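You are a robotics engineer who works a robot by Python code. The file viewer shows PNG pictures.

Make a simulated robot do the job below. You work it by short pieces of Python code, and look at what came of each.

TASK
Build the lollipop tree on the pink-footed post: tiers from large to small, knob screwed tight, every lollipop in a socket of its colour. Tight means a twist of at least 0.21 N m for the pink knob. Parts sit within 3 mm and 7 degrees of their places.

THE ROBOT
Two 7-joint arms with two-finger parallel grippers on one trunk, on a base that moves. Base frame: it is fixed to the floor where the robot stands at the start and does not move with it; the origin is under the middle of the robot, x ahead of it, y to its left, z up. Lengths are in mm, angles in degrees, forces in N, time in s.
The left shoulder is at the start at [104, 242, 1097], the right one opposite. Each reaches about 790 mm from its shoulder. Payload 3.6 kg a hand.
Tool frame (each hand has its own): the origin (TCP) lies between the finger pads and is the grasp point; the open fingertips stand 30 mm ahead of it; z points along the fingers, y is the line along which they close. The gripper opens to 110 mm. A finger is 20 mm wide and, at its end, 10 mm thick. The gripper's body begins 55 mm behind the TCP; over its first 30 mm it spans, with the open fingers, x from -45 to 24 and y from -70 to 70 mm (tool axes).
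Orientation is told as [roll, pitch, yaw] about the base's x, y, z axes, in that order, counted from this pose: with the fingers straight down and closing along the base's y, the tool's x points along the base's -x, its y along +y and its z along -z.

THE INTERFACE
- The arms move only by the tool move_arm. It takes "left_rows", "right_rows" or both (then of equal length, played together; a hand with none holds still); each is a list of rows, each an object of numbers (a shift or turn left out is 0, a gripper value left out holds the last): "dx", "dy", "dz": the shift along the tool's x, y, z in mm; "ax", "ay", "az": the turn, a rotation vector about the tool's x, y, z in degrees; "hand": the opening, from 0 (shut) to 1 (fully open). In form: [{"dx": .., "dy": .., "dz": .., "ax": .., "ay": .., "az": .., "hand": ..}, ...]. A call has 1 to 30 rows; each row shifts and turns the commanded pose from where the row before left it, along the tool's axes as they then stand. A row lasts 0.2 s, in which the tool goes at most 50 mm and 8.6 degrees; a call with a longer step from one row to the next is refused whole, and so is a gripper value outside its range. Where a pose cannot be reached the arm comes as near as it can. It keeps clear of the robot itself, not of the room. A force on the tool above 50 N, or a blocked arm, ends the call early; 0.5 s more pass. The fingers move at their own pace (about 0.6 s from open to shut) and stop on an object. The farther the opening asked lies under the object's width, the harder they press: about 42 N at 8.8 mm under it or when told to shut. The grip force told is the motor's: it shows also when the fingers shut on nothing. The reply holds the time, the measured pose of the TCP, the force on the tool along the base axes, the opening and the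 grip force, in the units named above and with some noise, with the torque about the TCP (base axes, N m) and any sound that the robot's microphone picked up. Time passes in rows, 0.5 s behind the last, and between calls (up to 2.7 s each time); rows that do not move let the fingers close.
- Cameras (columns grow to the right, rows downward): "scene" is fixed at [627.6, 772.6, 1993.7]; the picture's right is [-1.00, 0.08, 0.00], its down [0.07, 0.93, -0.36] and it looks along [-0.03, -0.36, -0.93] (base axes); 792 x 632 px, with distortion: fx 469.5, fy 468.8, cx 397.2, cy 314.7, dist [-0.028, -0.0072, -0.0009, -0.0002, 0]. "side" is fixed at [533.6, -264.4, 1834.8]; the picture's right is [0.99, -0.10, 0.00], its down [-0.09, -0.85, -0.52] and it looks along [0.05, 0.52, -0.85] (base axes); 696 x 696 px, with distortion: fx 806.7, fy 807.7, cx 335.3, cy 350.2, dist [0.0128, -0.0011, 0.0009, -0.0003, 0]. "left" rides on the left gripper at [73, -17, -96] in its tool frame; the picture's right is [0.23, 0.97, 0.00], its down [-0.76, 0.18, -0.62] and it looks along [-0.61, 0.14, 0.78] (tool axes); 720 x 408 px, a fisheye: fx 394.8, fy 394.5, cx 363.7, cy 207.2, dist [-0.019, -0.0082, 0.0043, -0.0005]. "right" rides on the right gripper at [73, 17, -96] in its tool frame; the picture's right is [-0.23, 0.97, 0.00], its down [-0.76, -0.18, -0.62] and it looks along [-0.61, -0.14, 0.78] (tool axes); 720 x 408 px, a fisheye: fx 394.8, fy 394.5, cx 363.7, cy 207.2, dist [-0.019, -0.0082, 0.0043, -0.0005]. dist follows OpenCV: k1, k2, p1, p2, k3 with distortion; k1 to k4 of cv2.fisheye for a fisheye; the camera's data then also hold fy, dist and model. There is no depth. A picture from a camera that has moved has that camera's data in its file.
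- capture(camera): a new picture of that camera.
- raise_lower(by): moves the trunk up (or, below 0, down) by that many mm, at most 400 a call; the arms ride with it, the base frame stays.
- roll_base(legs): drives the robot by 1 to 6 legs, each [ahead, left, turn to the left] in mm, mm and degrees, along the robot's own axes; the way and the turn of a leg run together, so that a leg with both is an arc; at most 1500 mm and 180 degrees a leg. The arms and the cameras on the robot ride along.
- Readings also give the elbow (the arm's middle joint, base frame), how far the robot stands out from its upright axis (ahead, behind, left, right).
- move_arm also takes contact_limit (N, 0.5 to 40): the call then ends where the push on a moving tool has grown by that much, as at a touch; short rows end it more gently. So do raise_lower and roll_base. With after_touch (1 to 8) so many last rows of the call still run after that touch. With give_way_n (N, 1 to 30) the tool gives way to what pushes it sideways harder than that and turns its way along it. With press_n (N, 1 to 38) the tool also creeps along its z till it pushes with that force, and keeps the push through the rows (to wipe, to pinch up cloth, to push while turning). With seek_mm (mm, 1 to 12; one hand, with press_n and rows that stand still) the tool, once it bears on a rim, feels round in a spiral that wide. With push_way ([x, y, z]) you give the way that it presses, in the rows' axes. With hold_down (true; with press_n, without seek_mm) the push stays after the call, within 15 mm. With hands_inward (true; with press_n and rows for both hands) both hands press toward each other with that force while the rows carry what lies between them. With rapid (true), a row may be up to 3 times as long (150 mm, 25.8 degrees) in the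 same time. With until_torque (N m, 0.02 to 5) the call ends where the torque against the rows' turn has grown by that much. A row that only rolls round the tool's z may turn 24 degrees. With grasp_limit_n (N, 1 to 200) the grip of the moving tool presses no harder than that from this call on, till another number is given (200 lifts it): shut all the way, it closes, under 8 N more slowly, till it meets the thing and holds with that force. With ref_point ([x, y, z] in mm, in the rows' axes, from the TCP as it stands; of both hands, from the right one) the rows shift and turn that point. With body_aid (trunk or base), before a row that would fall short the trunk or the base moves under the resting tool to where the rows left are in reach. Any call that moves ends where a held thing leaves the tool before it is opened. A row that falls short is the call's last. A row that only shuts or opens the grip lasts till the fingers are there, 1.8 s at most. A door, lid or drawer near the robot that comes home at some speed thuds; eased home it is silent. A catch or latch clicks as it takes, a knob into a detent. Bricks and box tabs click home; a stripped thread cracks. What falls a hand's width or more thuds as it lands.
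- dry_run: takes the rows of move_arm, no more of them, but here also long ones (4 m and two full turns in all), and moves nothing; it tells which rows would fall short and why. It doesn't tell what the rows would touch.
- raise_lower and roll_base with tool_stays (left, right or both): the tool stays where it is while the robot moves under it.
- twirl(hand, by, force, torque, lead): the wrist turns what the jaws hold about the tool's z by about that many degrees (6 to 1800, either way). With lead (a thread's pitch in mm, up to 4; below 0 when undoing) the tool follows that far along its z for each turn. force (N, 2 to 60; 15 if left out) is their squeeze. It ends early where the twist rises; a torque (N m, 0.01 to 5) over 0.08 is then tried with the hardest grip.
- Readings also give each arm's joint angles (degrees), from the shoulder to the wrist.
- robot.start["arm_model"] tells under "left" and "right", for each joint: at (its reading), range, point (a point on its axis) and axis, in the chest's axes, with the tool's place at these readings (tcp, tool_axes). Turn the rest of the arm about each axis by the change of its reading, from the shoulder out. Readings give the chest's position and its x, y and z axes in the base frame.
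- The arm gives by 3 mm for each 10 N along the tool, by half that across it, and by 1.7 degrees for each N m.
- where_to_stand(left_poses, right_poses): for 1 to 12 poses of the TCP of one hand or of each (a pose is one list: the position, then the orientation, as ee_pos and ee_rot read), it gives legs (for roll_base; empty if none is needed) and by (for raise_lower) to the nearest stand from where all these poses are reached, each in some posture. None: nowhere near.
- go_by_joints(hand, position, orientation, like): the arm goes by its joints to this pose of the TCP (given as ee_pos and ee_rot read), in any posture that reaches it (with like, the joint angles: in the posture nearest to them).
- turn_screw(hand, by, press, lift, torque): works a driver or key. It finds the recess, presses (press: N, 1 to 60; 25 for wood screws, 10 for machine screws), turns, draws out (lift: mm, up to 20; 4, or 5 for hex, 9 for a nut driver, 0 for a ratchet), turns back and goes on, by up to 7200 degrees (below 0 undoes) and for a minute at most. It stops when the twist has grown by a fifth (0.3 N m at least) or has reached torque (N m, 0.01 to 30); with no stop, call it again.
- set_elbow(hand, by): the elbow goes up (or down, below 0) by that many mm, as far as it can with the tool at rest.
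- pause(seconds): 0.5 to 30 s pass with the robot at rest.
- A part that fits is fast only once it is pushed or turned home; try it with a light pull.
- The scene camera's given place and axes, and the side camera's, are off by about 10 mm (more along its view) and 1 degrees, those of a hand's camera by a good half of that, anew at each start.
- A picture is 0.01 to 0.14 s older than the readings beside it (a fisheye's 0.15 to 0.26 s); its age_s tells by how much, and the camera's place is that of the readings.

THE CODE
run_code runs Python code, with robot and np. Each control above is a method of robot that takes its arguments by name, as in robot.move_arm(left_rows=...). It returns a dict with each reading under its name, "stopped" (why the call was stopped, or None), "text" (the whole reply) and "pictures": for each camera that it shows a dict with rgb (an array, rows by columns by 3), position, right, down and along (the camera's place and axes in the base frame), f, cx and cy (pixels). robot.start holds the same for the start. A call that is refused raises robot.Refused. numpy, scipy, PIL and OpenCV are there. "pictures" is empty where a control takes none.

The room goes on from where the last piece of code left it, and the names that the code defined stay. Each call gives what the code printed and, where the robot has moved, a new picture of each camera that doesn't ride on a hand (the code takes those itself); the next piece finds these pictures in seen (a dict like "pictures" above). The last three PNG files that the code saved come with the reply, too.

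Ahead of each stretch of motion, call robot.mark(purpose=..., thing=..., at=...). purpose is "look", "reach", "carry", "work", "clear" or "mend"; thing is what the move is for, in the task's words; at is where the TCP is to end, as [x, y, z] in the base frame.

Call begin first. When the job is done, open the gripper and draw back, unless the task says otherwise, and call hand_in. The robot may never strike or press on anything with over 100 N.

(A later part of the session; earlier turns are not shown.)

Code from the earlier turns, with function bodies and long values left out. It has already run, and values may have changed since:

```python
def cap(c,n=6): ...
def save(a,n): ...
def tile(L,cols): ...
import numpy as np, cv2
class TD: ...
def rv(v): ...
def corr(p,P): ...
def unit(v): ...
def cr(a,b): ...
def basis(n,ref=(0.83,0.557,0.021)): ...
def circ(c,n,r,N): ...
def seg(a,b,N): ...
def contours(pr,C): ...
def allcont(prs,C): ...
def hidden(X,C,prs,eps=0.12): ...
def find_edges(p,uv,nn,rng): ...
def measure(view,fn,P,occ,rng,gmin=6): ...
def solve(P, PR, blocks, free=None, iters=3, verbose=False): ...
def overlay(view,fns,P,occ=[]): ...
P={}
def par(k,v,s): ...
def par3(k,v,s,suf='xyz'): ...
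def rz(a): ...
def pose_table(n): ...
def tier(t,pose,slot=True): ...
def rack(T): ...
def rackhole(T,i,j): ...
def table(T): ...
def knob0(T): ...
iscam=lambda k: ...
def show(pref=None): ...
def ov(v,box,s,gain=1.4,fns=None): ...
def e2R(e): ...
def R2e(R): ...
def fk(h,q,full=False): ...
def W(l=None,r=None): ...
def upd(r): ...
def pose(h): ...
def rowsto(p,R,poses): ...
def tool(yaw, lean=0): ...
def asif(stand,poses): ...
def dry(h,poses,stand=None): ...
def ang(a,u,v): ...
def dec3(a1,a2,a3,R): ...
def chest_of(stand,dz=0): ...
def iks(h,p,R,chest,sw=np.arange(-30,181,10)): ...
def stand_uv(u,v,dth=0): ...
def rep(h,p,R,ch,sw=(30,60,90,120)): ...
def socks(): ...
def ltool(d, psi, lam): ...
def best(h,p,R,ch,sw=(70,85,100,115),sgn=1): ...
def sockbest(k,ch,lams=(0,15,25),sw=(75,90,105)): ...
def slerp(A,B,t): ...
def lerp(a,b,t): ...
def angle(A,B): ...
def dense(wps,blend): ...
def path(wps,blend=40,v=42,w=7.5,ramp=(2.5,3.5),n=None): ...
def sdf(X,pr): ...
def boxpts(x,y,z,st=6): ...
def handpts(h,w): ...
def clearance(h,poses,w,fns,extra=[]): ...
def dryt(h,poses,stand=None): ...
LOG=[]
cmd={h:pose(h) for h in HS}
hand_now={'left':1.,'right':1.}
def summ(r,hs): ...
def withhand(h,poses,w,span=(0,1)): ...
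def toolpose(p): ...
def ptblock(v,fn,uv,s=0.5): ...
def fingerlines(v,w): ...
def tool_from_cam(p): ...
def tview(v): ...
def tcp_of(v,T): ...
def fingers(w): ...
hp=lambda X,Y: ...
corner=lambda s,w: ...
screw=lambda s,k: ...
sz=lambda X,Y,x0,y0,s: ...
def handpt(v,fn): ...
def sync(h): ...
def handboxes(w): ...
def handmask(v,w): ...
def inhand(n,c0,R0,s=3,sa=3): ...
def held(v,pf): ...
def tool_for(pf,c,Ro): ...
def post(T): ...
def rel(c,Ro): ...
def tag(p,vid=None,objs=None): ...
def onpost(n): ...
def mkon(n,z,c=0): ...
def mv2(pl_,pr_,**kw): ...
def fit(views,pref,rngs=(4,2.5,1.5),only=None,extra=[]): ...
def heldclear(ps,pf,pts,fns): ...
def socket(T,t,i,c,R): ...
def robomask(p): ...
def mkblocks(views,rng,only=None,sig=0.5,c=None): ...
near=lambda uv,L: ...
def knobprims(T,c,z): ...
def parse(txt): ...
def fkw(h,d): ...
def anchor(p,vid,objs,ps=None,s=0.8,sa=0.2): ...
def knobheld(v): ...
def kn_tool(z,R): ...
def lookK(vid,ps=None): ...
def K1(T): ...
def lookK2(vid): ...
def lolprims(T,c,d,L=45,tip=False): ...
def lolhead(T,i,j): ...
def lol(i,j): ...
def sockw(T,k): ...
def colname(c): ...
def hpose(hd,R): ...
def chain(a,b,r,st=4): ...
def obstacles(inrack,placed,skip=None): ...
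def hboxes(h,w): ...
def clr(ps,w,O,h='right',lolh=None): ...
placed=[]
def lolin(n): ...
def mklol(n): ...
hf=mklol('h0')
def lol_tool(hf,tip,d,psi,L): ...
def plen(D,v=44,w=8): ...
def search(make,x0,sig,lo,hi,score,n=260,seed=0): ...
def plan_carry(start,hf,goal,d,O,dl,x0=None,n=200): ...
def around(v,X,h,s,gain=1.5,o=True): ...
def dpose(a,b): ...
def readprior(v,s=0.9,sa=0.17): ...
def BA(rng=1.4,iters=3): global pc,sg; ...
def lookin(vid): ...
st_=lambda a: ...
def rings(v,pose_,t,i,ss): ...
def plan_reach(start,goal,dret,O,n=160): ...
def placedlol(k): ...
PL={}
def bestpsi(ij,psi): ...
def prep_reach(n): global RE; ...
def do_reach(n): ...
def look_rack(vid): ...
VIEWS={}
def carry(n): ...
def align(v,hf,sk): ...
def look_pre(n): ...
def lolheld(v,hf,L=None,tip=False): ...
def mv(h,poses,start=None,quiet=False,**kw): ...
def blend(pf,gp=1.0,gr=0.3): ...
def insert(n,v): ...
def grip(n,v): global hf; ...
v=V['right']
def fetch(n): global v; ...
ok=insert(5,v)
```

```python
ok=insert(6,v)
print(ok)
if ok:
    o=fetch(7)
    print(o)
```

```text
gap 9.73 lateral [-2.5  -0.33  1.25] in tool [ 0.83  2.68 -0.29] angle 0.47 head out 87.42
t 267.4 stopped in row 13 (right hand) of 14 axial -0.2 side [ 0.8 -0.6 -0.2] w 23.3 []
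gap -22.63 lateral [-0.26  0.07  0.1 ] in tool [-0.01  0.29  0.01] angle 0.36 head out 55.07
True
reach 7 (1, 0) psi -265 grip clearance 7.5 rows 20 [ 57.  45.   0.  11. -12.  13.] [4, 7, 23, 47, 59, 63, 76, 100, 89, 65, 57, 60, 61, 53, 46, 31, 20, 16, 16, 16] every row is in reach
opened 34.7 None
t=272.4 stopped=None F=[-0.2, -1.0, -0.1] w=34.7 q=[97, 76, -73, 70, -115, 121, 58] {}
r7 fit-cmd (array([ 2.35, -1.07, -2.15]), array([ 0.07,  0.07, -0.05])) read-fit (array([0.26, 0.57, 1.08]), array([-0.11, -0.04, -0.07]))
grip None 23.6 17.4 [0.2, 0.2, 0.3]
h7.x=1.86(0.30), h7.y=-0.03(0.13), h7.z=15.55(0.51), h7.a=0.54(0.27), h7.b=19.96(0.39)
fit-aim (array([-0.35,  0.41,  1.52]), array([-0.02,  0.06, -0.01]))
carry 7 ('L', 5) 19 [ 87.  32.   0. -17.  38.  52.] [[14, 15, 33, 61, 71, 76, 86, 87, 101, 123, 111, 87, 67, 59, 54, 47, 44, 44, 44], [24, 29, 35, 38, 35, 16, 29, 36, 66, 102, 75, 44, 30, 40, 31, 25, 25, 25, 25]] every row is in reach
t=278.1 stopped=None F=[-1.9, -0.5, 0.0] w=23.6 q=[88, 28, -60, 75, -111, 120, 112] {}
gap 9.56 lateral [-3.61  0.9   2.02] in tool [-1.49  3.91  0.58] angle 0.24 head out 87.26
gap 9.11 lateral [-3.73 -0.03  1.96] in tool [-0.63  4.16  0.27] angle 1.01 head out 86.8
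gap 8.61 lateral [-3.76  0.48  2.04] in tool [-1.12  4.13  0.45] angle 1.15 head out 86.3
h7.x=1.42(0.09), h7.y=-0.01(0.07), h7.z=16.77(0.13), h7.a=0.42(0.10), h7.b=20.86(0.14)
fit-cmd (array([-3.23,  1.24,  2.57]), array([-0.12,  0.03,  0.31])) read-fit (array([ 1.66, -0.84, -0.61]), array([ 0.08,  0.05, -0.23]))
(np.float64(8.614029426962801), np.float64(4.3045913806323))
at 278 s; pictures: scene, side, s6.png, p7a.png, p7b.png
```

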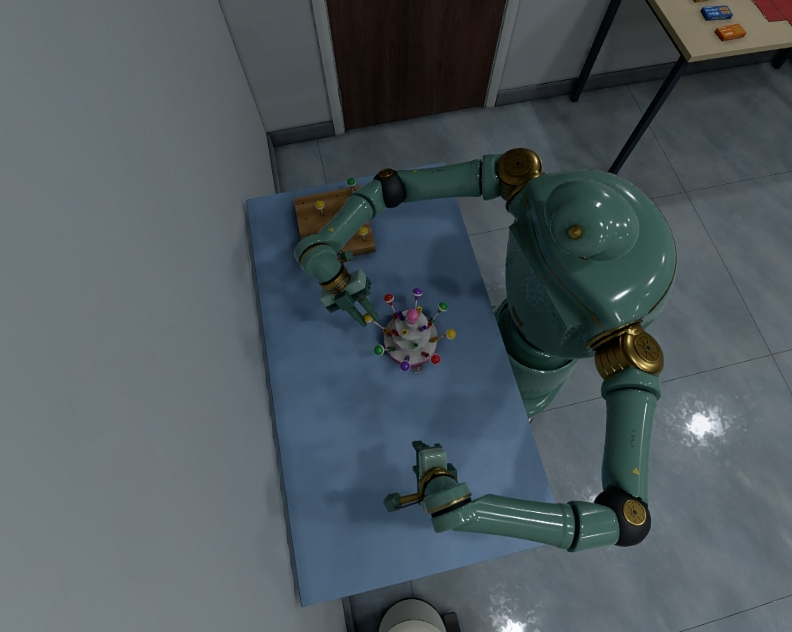

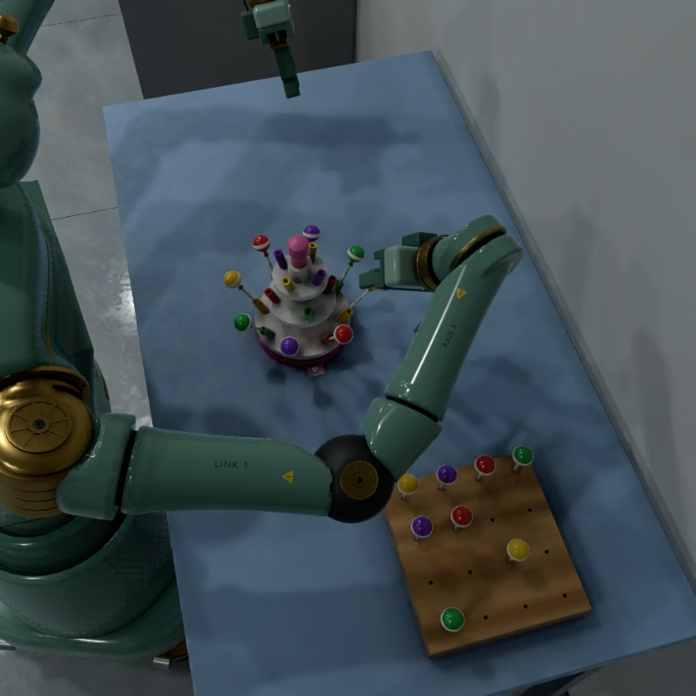

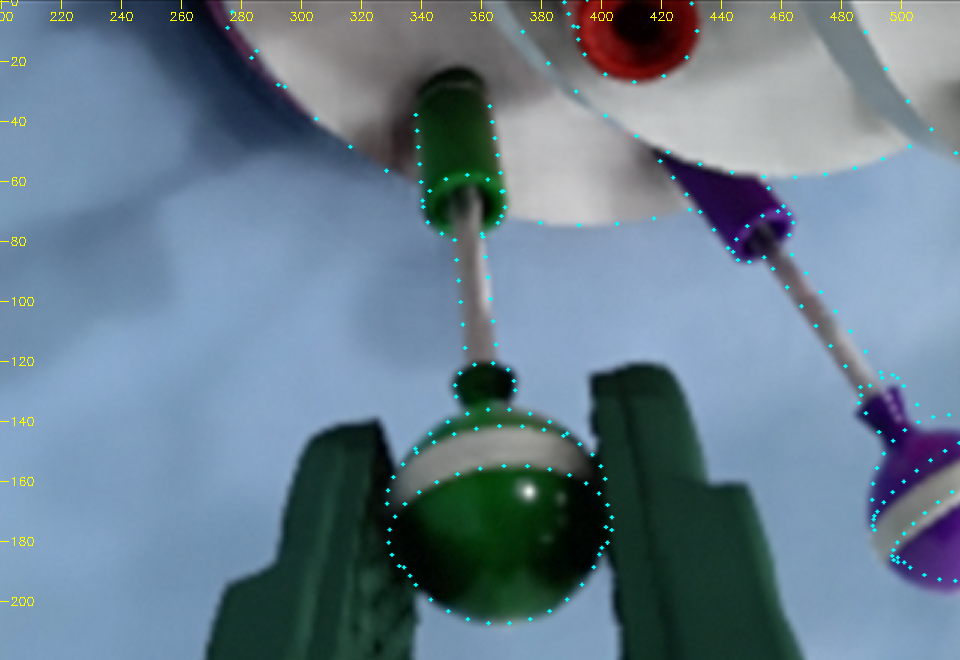

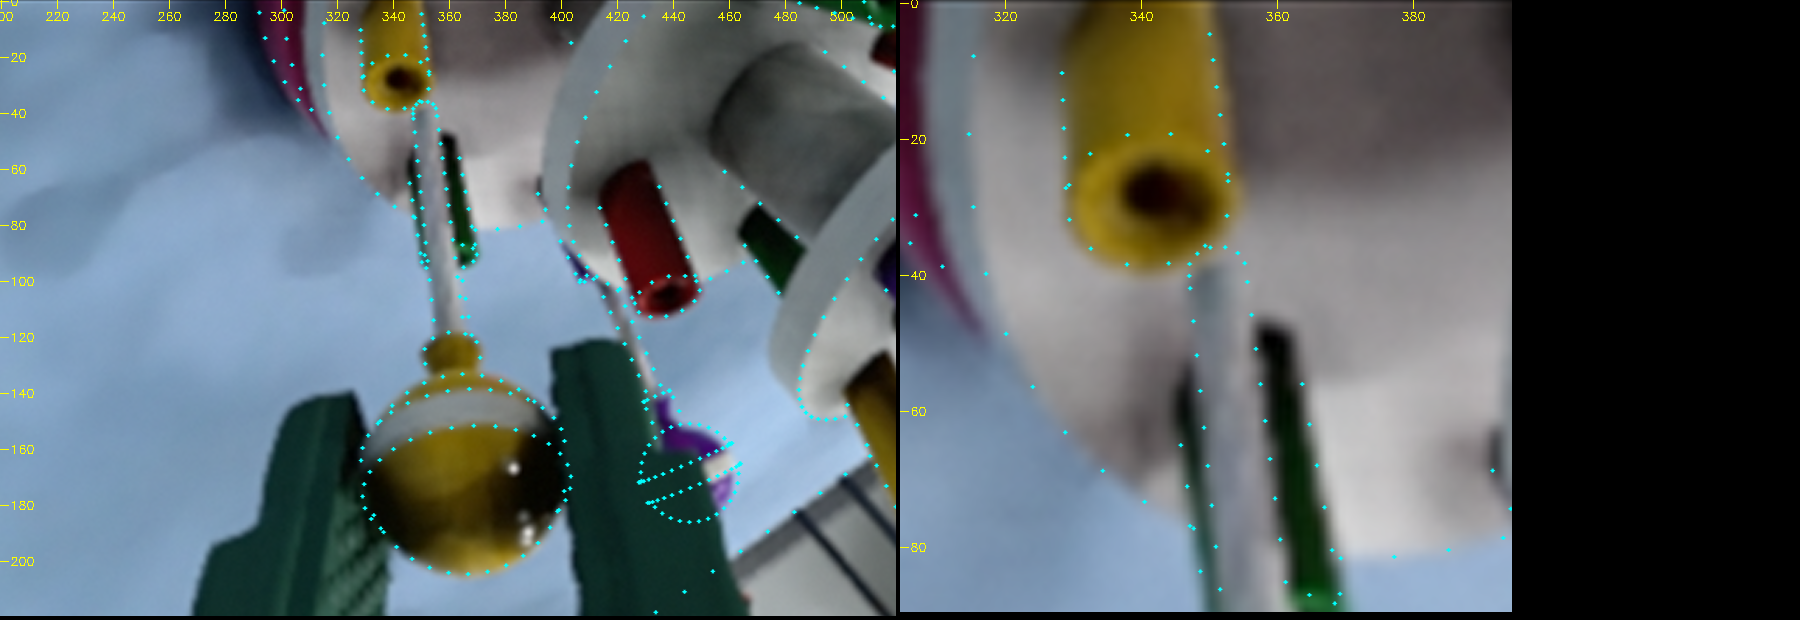

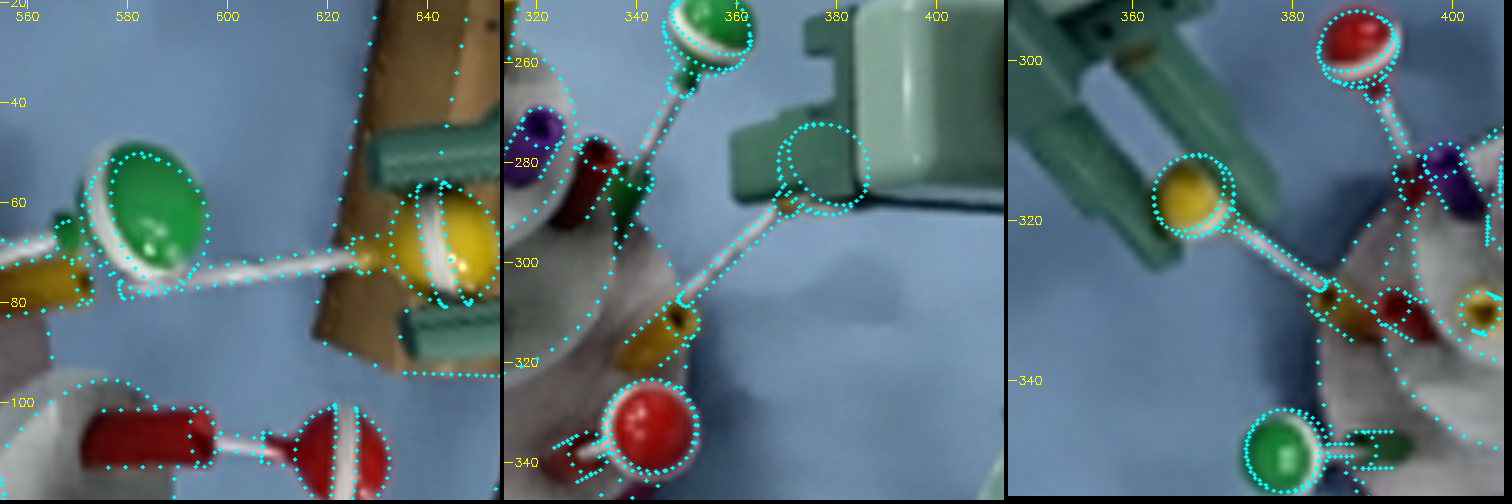

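```python
ok=insert(7,v)
print(ok)
if ok:
    o=fetch(8)
    print(o)
```

```text
gap 8.61 lateral [-3.76  0.48  2.04] in tool [-1.12  4.13  0.45] angle 1.15 head out 86.3
t 281.3 stopped in row 14 (right hand) of 15 axial -0.6 side [-0.4  0.3  0.3] w 23.6 []
gap -22.35 lateral [ 0.15 -0.39 -0.13] in tool [ 0.39 -0.12 -0.15] angle 0.27 head out 55.35
True
reach 8 (1, 2) psi -255 grip clearance 8.4 rows 15 [45. 35.  0.  1.  2. 39.] [4, 8, 31, 55, 81, 110, 96, 69, 55, 48, 32, 20, 16, 16, 16] every row is in reach
opened 34.5 None
t=285.0 stopped=None F=[0.1, 0.3, -0.7] w=34.5 q=[92, 71, -68, 85, -114, 118, 69] {}
r8 fit-cmd (array([ 1.56, -1.35, -0.98]), array([ 0.28, -0.08, -0.05])) read-fit (array([1.17, 0.54, 0.3 ]), array([-0.07, -0.02, -0.25]))
grip None 23.4 16.9 [0.3, -0.1, 0.2]
h8.x=0.22(0.23), h8.y=0.04(0.09), h8.z=15.65(0.38), h8.a=1.10(0.22), h8.b=20.23(0.30)
fit-aim (array([-0.92,  0.36, -0.52]), array([-0.17,  0.04, -0.1 ]))
carry 8 ('M', 1) 17 [110.  42.   1.  -7.  -3.  22.] [[14, 16, 36, 70, 87, 104, 129, 138, 122, 99, 74, 57, 46, 38, 34, 34, 34], [24, 30, 35, 26, 26, 52, 89, 102, 69, 50, 41, 31, 17, 12, 12, 12, 12]] every row is in reach
t=290.3 stopped=None F=[0.0, 0.0, -0.4] w=23.4 q=[99, 19, -65, 71, -116, 131, 105] {}
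gap 7.98 lateral [-1.7   0.96  0.64] in tool [-1.36  1.44  0.53] angle 0.0 head out 85.69
gap 8.3 lateral [-1.77  0.89  0.67] in tool [-1.32  1.53  0.52] angle 0.0 head out 86.01
gap 8.32 lateral [-1.98  1.14  0.74] in tool [-1.61  1.67  0.62] angle 0.0 head out 86.02
h8.x=0.28(0.09), h8.y=0.01(0.08), h8.z=15.42(0.15), h8.a=0.93(0.09), h8.b=19.96(0.14)
fit-cmd (array([-2.18,  1.31, -0.11]), array([-0.15, -0.06,  0.22])) read-fit (array([ 1.05,  0.  , -0.7 ]), array([ 0.01,  0.01, -0.2 ]))
(np.float64(8.31761816066221), np.float64(2.4014395164403712))
at 290 s; pictures: scene, side, s7.png, p8a.png, p8b.png
```

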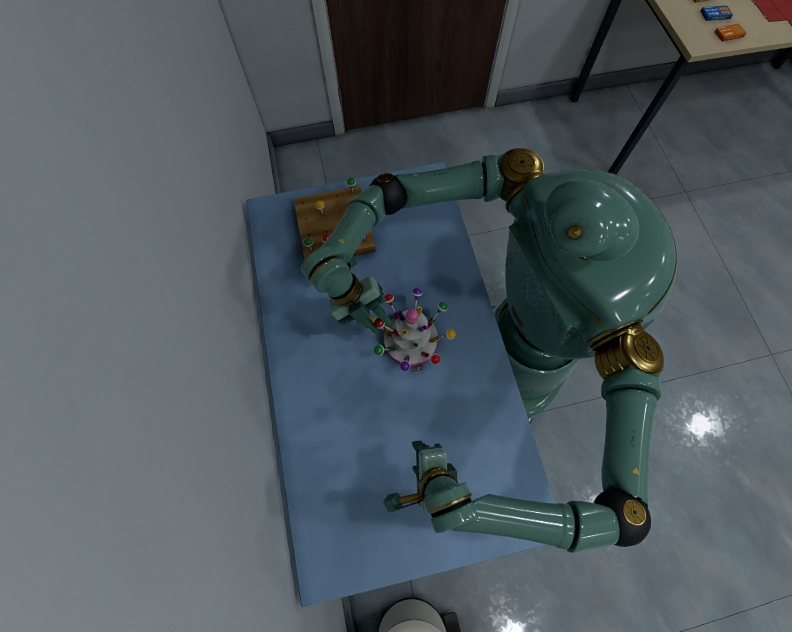

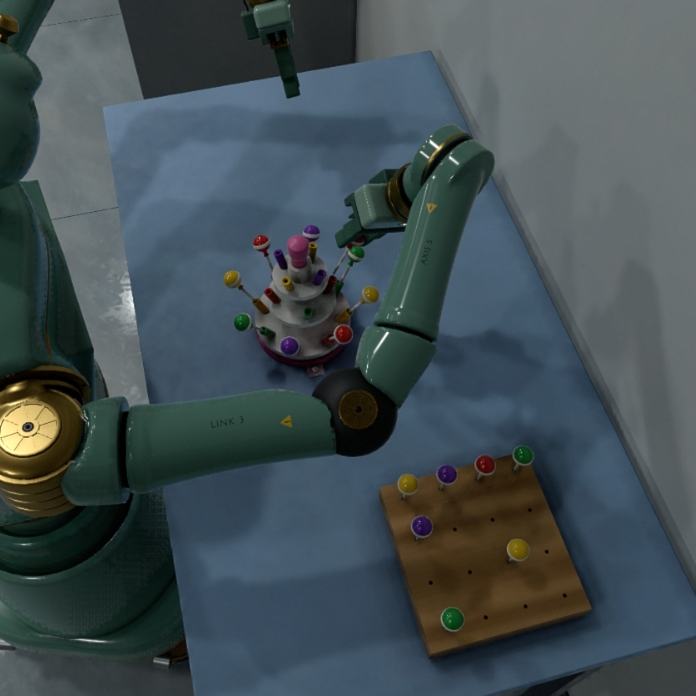

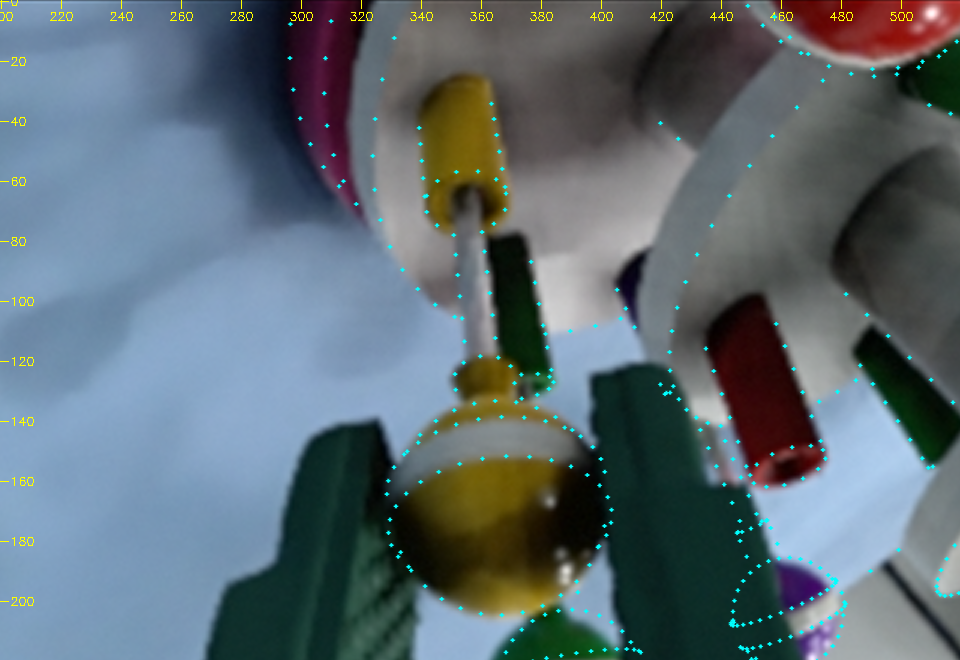

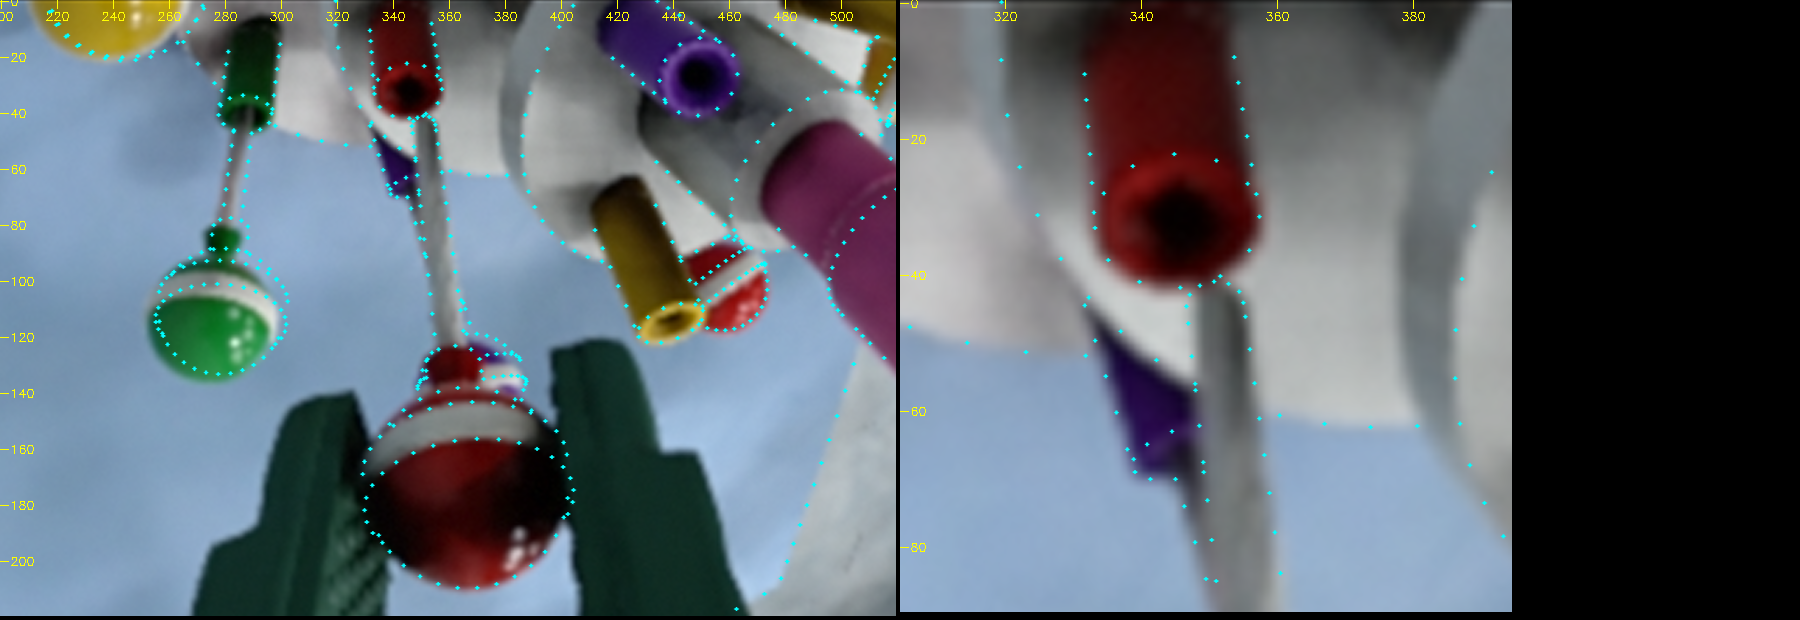

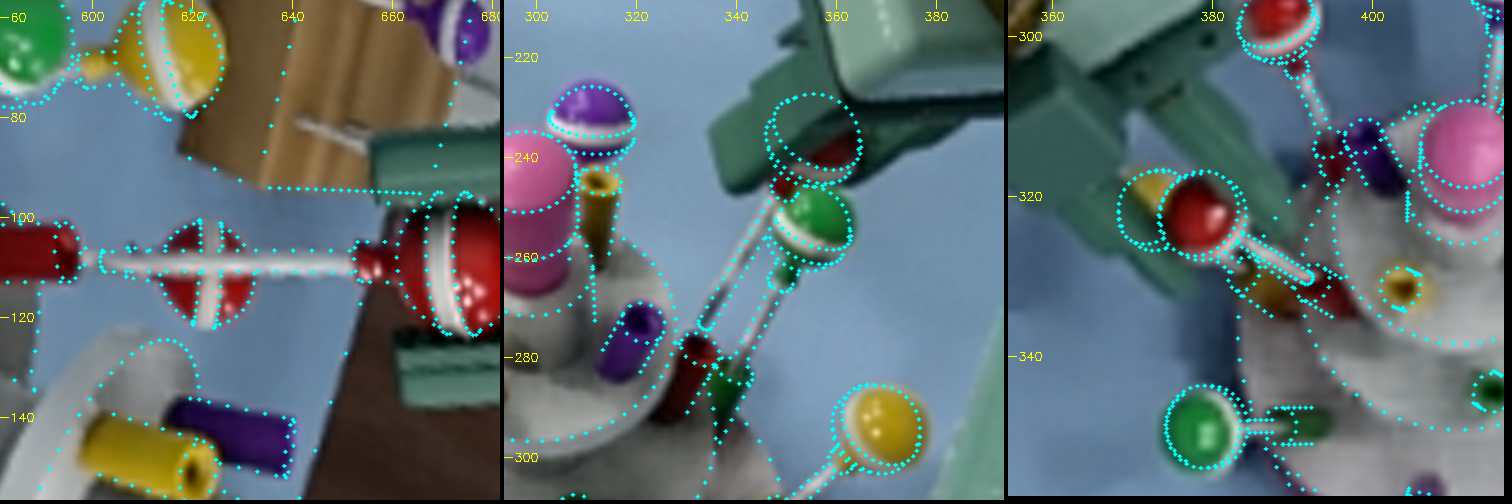

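```python
vs=[]
for key in VIEWS:
    if key[0] in 'ps' and key[1:].isdigit():
        V=VIEWS[key]
        if isinstance(V,dict) and 'left' in V: vs+=list(V.values())
        else: vs.append(V)
print(len(vs))
V8=VIEWS['p8']
Pb=dict(P)
fit(vs[-15:],('q',),rngs=(4,2.5,1.5),only=list(PL.values()))
for k in placed: show((f'q{k[0]}{k[1]}.',))
```

```text
39
qL4.s=54.61(0.05), qL4.a=1.40(0.64), qL4.b=0.91(1.05), qL4.c=0.03(2.18)
qL3.s=56.14(0.17), qL3.a=1.64(0.30), qL3.b=-0.80(1.19), qL3.c=-0.21(2.18)
qL2.s=54.64(0.05), qL2.a=1.65(1.06), qL2.b=-2.72(0.65), qL2.c=-0.01(2.17)
qL1.s=54.64(0.04), qL1.a=-0.66(1.20), qL1.b=-3.02(0.29), qL1.c=0.04(2.17)
qL0.s=54.46(0.03), qL0.a=-2.34(0.64), qL0.b=-1.40(1.06), qL0.c=-0.00(2.18)
qL7.s=54.42(0.03), qL7.a=-2.61(0.30), qL7.b=0.61(1.20), qL7.c=0.02(2.17)
qL6.s=54.61(0.04), qL6.a=-1.51(1.06), qL6.b=1.94(0.64), qL6.c=0.16(2.17)
qL5.s=54.70(0.08), qL5.a=0.37(1.20), qL5.b=2.01(0.30), qL5.c=0.07(2.18)
at 290 s; pictures: none, as the robot has not moved
```

```python
k=('L',3)
for key in VIEWS:
    if key[0] in 'ps' and key[1:].isdigit():
        V=VIEWS[key]
        L_=list(V.values()) if (isinstance(V,dict) and 'left' in V) else [V]
        L_=[x for x in L_ if any(o_ is PL[k] for o_ in x['objs'])]
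        if not L_: continue
        P['qL3.s']=54.5
        try:
            fit(L_,('qL3.',),rngs=(3,2,1.5),only=[PL[k]]); print(key,end=' '); show(('qL3.',))
        except Exception as e: print(key,'err',e)
P['qL3.s']=54.5
m,d=sockw(TD(P),k)
V8=VIEWS['p8']
fit([x for key in ('p2',) for x in VIEWS[key].values()]+[VIEWS['s2']]+list(V8.values()),('qL3.',),rngs=(3,2,1.5),only=[PL[k]]); show(('qL3.',))
save(tile([around(V8['left'],m+d*42,40,6),around(V8['side'],m+d*42,40,6),around(V8['scene'],m+d*42,24,10)],3),'chkL3.png')
```

```text
p2 qL3.s=53.68(0.23), qL3.a=3.18(0.40), qL3.b=-0.64(1.22), qL3.c=0.06(2.17)
s2 qL3.s=53.69(0.17), qL3.a=3.47(0.40), qL3.b=-0.48(1.22), qL3.c=0.18(2.16)
p3 qL3.s=54.87(1.30), qL3.a=2.81(1.43), qL3.b=-1.09(1.26), qL3.c=-0.22(2.17)
s3 qL3.s=53.70(3.00), qL3.a=0.00(2.50), qL3.b=0.00(2.50), qL3.c=0.00(2.50)
p4 qL3.s=53.89(2.97), qL3.a=1.62(0.39), qL3.b=-0.96(1.28), qL3.c=-0.30(2.19)
s4 qL3.s=53.70(3.00), qL3.a=0.00(2.50), qL3.b=0.00(2.50), qL3.c=0.00(2.50)
p5 qL3.s=56.11(0.31), qL3.a=1.65(0.34), qL3.b=-0.82(1.20), qL3.c=-0.22(2.18)
s5 qL3.s=53.70(3.00), qL3.a=0.00(2.50), qL3.b=0.00(2.50), qL3.c=0.00(2.50)
p6 qL3.s=56.14(0.33), qL3.a=1.62(0.35), qL3.b=-0.72(1.20), qL3.c=-0.17(2.18)
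s6 qL3.s=53.70(3.00), qL3.a=0.00(2.50), qL3.b=0.00(2.50), qL3.c=0.00(2.50)
p7 qL3.s=56.15(0.29), qL3.a=1.64(0.32), qL3.b=-0.84(1.19), qL3.c=-0.24(2.18)
s7 qL3.s=53.70(3.00), qL3.a=0.00(2.50), qL3.b=0.00(2.50), qL3.c=0.00(2.50)
p8 qL3.s=56.16(0.29), qL3.a=1.58(0.32), qL3.b=-0.81(1.19), qL3.c=-0.22(2.18)
qL3.s=54.21(0.09), qL3.a=2.61(0.31), qL3.b=-0.66(1.20), qL3.c=-0.02(2.17)
at 290 s; pictures: chkL3.png
```

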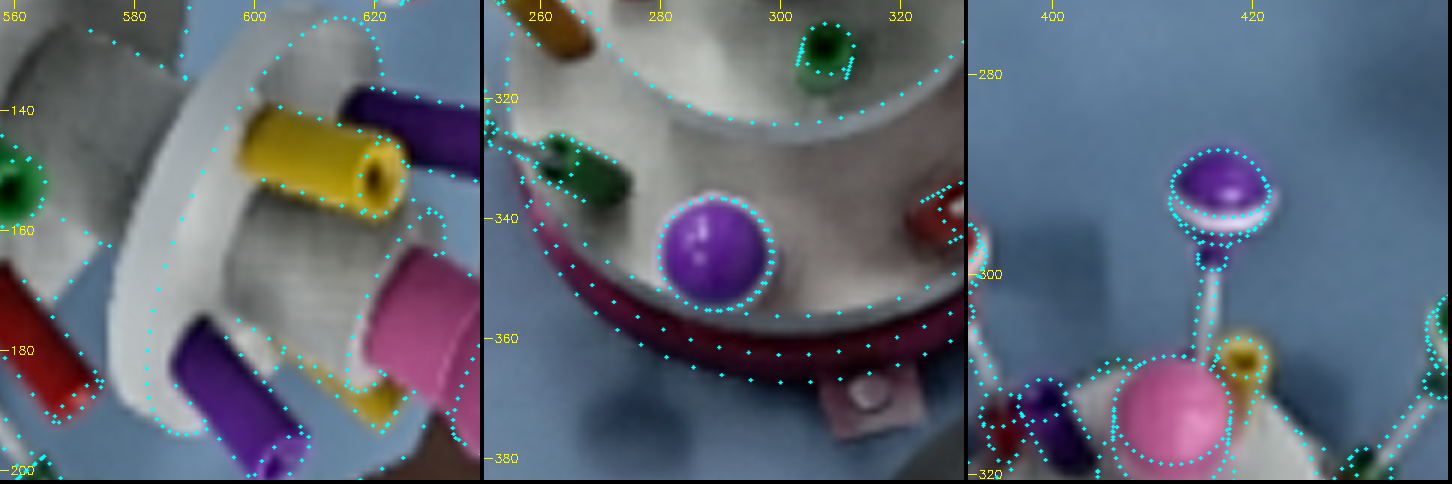

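```python
ok=insert(8,v)
print(ok)
if ok:
    o=fetch(9)
    print(o)
```

```text
gap 8.32 lateral [-1.98  1.14  0.74] in tool [-1.61  1.67  0.62] angle 0.0 head out 86.02
t 293.5 stopped in row 14 (right hand) of 14 axial -0.9 side [ 0.1  1.  -0.1] w 23.4 []
gap -22.98 lateral [ 0.35  0.34 -0.16] in tool [-0.2  -0.47  0.06] angle 0.22 head out 54.72
True
reach 9 (3, 3) psi -260 grip clearance 8.4 rows 15 [49. 33.  1.  6.  9. 34.] [3, 7, 27, 57, 94, 124, 144, 106, 72, 47, 31, 20, 16, 16, 16] every row is in reach
opened 34.5 None
t=297.4 stopped=None F=[-0.4, 0.4, 0.5] w=34.5 q=[100, 50, -73, 58, -118, 118, 69] {}
r9 fit-cmd (array([ 0.15, -0.98, -1.09]), array([-0.19,  0.04, -0.17])) read-fit (array([0.88, 0.35, 1.17]), array([ 0.05,  0.04, -0.21]))
grip None 23.5 16.9 [0.4, 0.9, 0.5]
h9.x=0.17(0.26), h9.y=-0.12(0.10), h9.z=15.70(0.39), h9.a=-0.35(0.23), h9.b=20.51(0.44)
fit-aim (array([ 0.44,  0.54, -0.45]), array([-0.08,  0.13,  0.17]))
carry 9 ('M', 2) 20 [ 71.  90.   1.  86. -91.  13.] [[14, 16, 34, 57, 88, 123, 150, 136, 111, 89, 70, 56, 52, 62, 64, 53, 42, 38, 38, 38], [24, 30, 34, 30, 50, 81, 117, 121, 99, 78, 48, 22, 27, 23, 31, 16, 13, 13, 13, 13]] every row is in reach
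t=303.5 stopped=None F=[-1.2, 0.7, -0.2] w=23.5 q=[109, 3, -75, 83, -134, 138, 119] {}
gap 7.71 lateral [-1.37 -1.27  0.43] in tool [ 0.75  1.74 -0.3 ] angle 0.0 head out 85.74
gap 8.71 lateral [-1.6  -0.76  0.22] in tool [ 0.19  1.77 -0.09] angle 0.0 head out 86.74
gap 9.66 lateral [-1.55 -1.3   0.44] in tool [ 0.73  1.92 -0.29] angle 0.0 head out 87.69
h9.x=-0.38(0.12), h9.y=0.10(0.08), h9.z=14.68(0.20), h9.a=-0.26(0.11), h9.b=20.28(0.14)
fit-cmd (array([-2.11, -0.7 ,  0.19]), array([ 0.14, -0.05, -0.1 ])) read-fit (array([2.39, 0.72, 0.2 ]), array([-0.02,  0.04,  0.05]))
(np.float64(9.656470346146898), np.float64(2.073092607346966))
at 304 s; pictures: scene, side, s8.png, p9a.png, p9b.png
```

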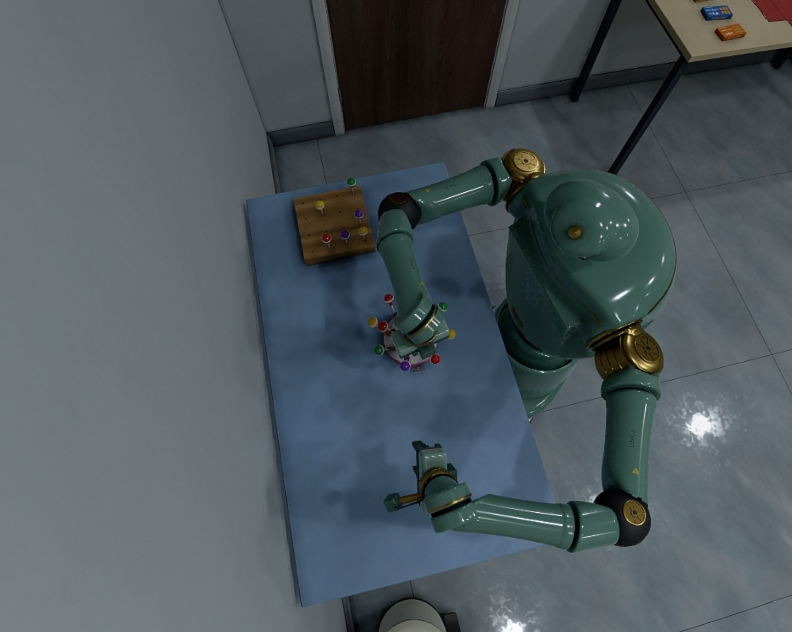

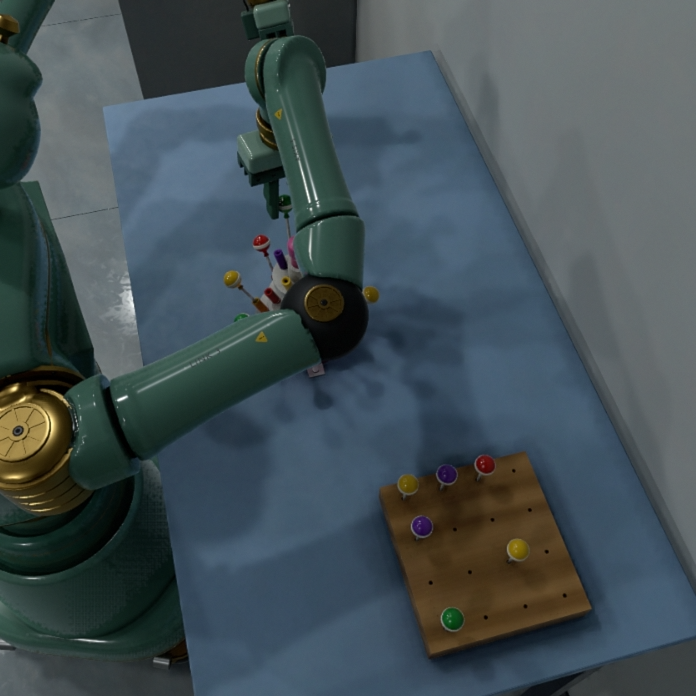

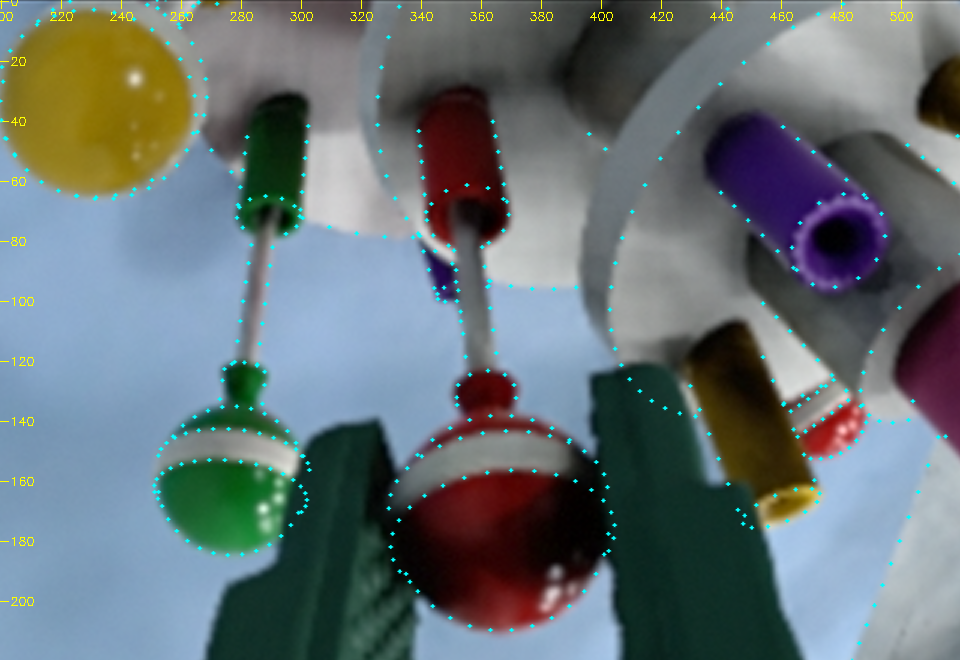

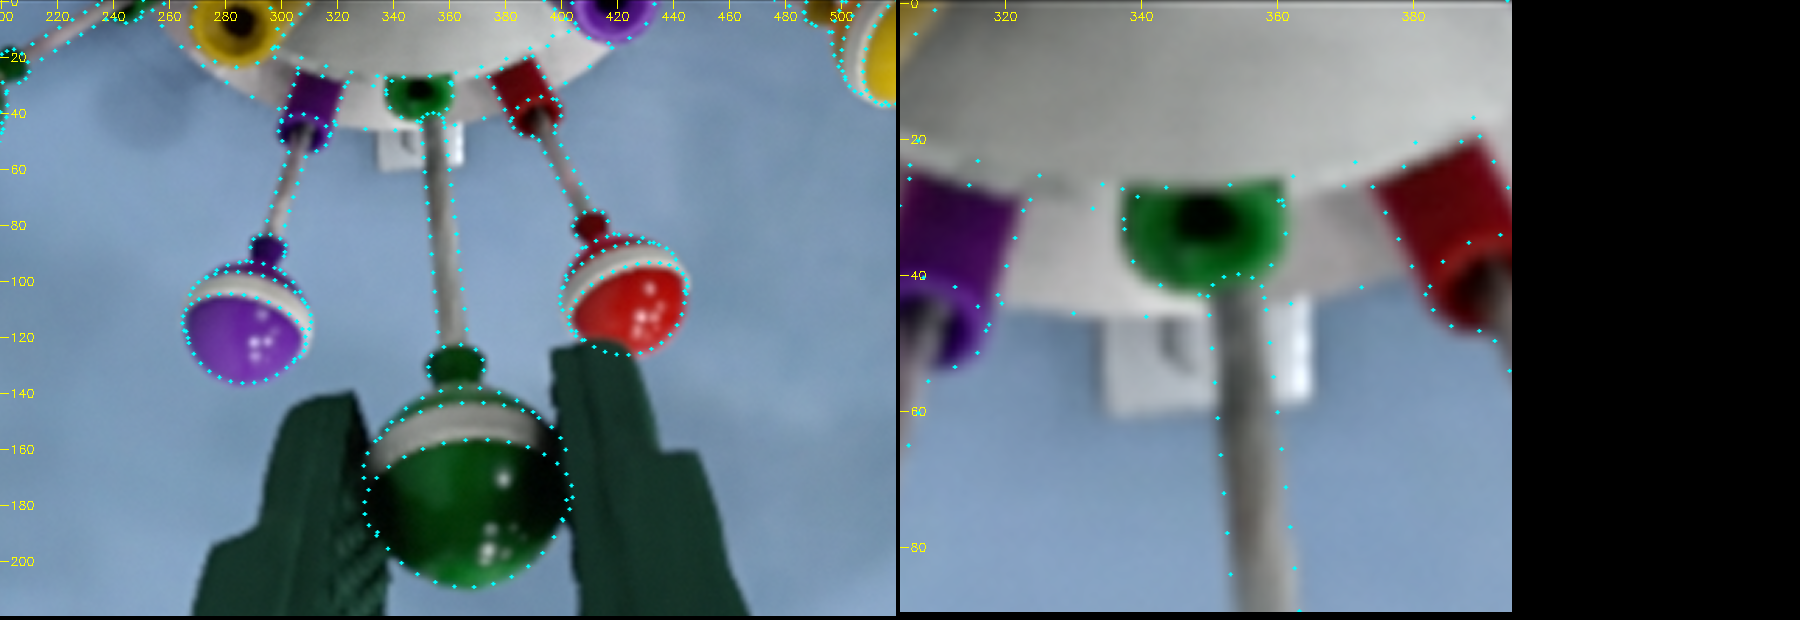

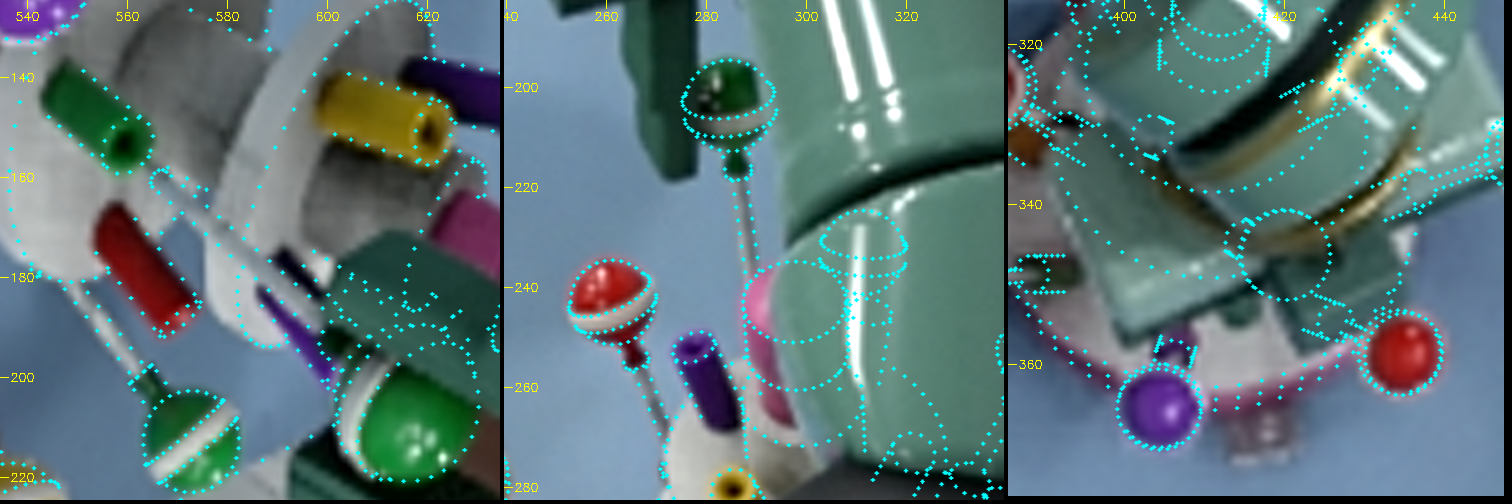

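```python
p_,R_=cmd['right']; print(R_@R_.T-np.eye(3), P['lol.L'])
pf=tcp_of(v,TD(P)); print(pf[1]@pf[1].T-np.eye(3))
print(np.linalg.norm(sockw(TD(P),('M',2))[1]),hf)
```

```text
[[-0.00198416  0.00330614  0.00014756]
 [ 0.00330614 -0.00561791 -0.00032475]
 [ 0.00014756 -0.00032475  0.01134603]] 77.7
[[-0.0019726   0.00329956  0.00014335]
 [ 0.00329956 -0.00562804 -0.00036368]
 [ 0.00014335 -0.00036368  0.0113446 ]]
1.0 <function lolin.<locals>.f at 0x7f6535decf40>
at 304 s; pictures: none, as the robot has not moved
```

```python
def ortho(R):
    U,_,Vt=np.linalg.svd(R); return U@Vt
def blend(pf,gp=1.0,gr=0.3):
    p,R=cmd['right']; cmd['right']=(p+(pf[0]-p)*gp,ortho(slerp(ortho(R),ortho(pf[1]),gr)))
def mv(h,poses,start=None,quiet=False,**kw):
    p,R=start if start is not None else cmd[h]; R=ortho(R)
    poses=[(q_[0],ortho(q_[1]))+tuple(q_[2:]) for q_ in poses]
    r=robot.move_arm(**{h+'_rows':rowsto(p,R,poses)},**kw); upd(r); LOG.append((h,poses,kw,r['text']))
    pc_,Rc=cmd[h]; cmd[h]=(pc_+Rc@R.T@(np.array(poses[-1][0],float)-p),ortho(Rc@R.T@poses[-1][1]))
    for ps in poses:
        if len(ps)>2 and ps[2] is not None: hand_now[h]=ps[2]
    if not quiet: print(f"t={r['t']} stopped={r['stopped']} F={r[h+'_wrist_force']} w={r[h+'_gripper_width']} q={np.round(r[h+'_joint angles']).astype(int).tolist()}",{k:x for k,x in r.items() if 'sound' in k or 'short' in k or 'heard' in k})
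    return r
cmd['right']=(cmd['right'][0],ortho(cmd['right'][1]))
print(cmd['left'][1]@cmd['left'][1].T-np.eye(3))
v,o=look_pre(9); print(o)
save(tile([ov(v,(200,0,520,220),2.8,gain=1.7),ov(v,(305,0,395,90),6.8,gain=1.7)],2),'p9c.png')
```

```text
[[ 2.22044605e-15  8.30249612e-16  5.13562106e-17]
 [ 8.30249612e-16  1.11022302e-15 -2.19523697e-16]
 [ 5.13562106e-17 -2.19523697e-16  4.44089210e-16]]
gap 11.03 lateral [-1.58 -1.58  0.55] in tool [ 0.98  2.05 -0.38] angle 0.54 head out 88.72
gap 9.81 lateral [-1.42 -1.53  0.54] in tool [ 0.98  1.88 -0.38] angle 0.64 head out 87.51
gap 10.02 lateral [-1.53 -1.56  0.54] in tool [ 0.98  1.99 -0.38] angle 0.41 head out 87.71
h9.x=-0.07(0.12), h9.y=-0.16(0.08), h9.z=16.14(0.20), h9.a=-0.35(0.10), h9.b=20.30(0.14)
fit-cmd (array([-2.18, -0.48,  1.62]), array([ 0.2 ,  0.05, -0.05])) read-fit (array([ 2.46,  0.5 , -1.24]), array([-0.08, -0.06, -0.  ]))
(np.float64(10.01611825131663), np.float64(2.2525452404553223))
at 304 s; pictures: p9a.png, p9b.png, p9c.png
```

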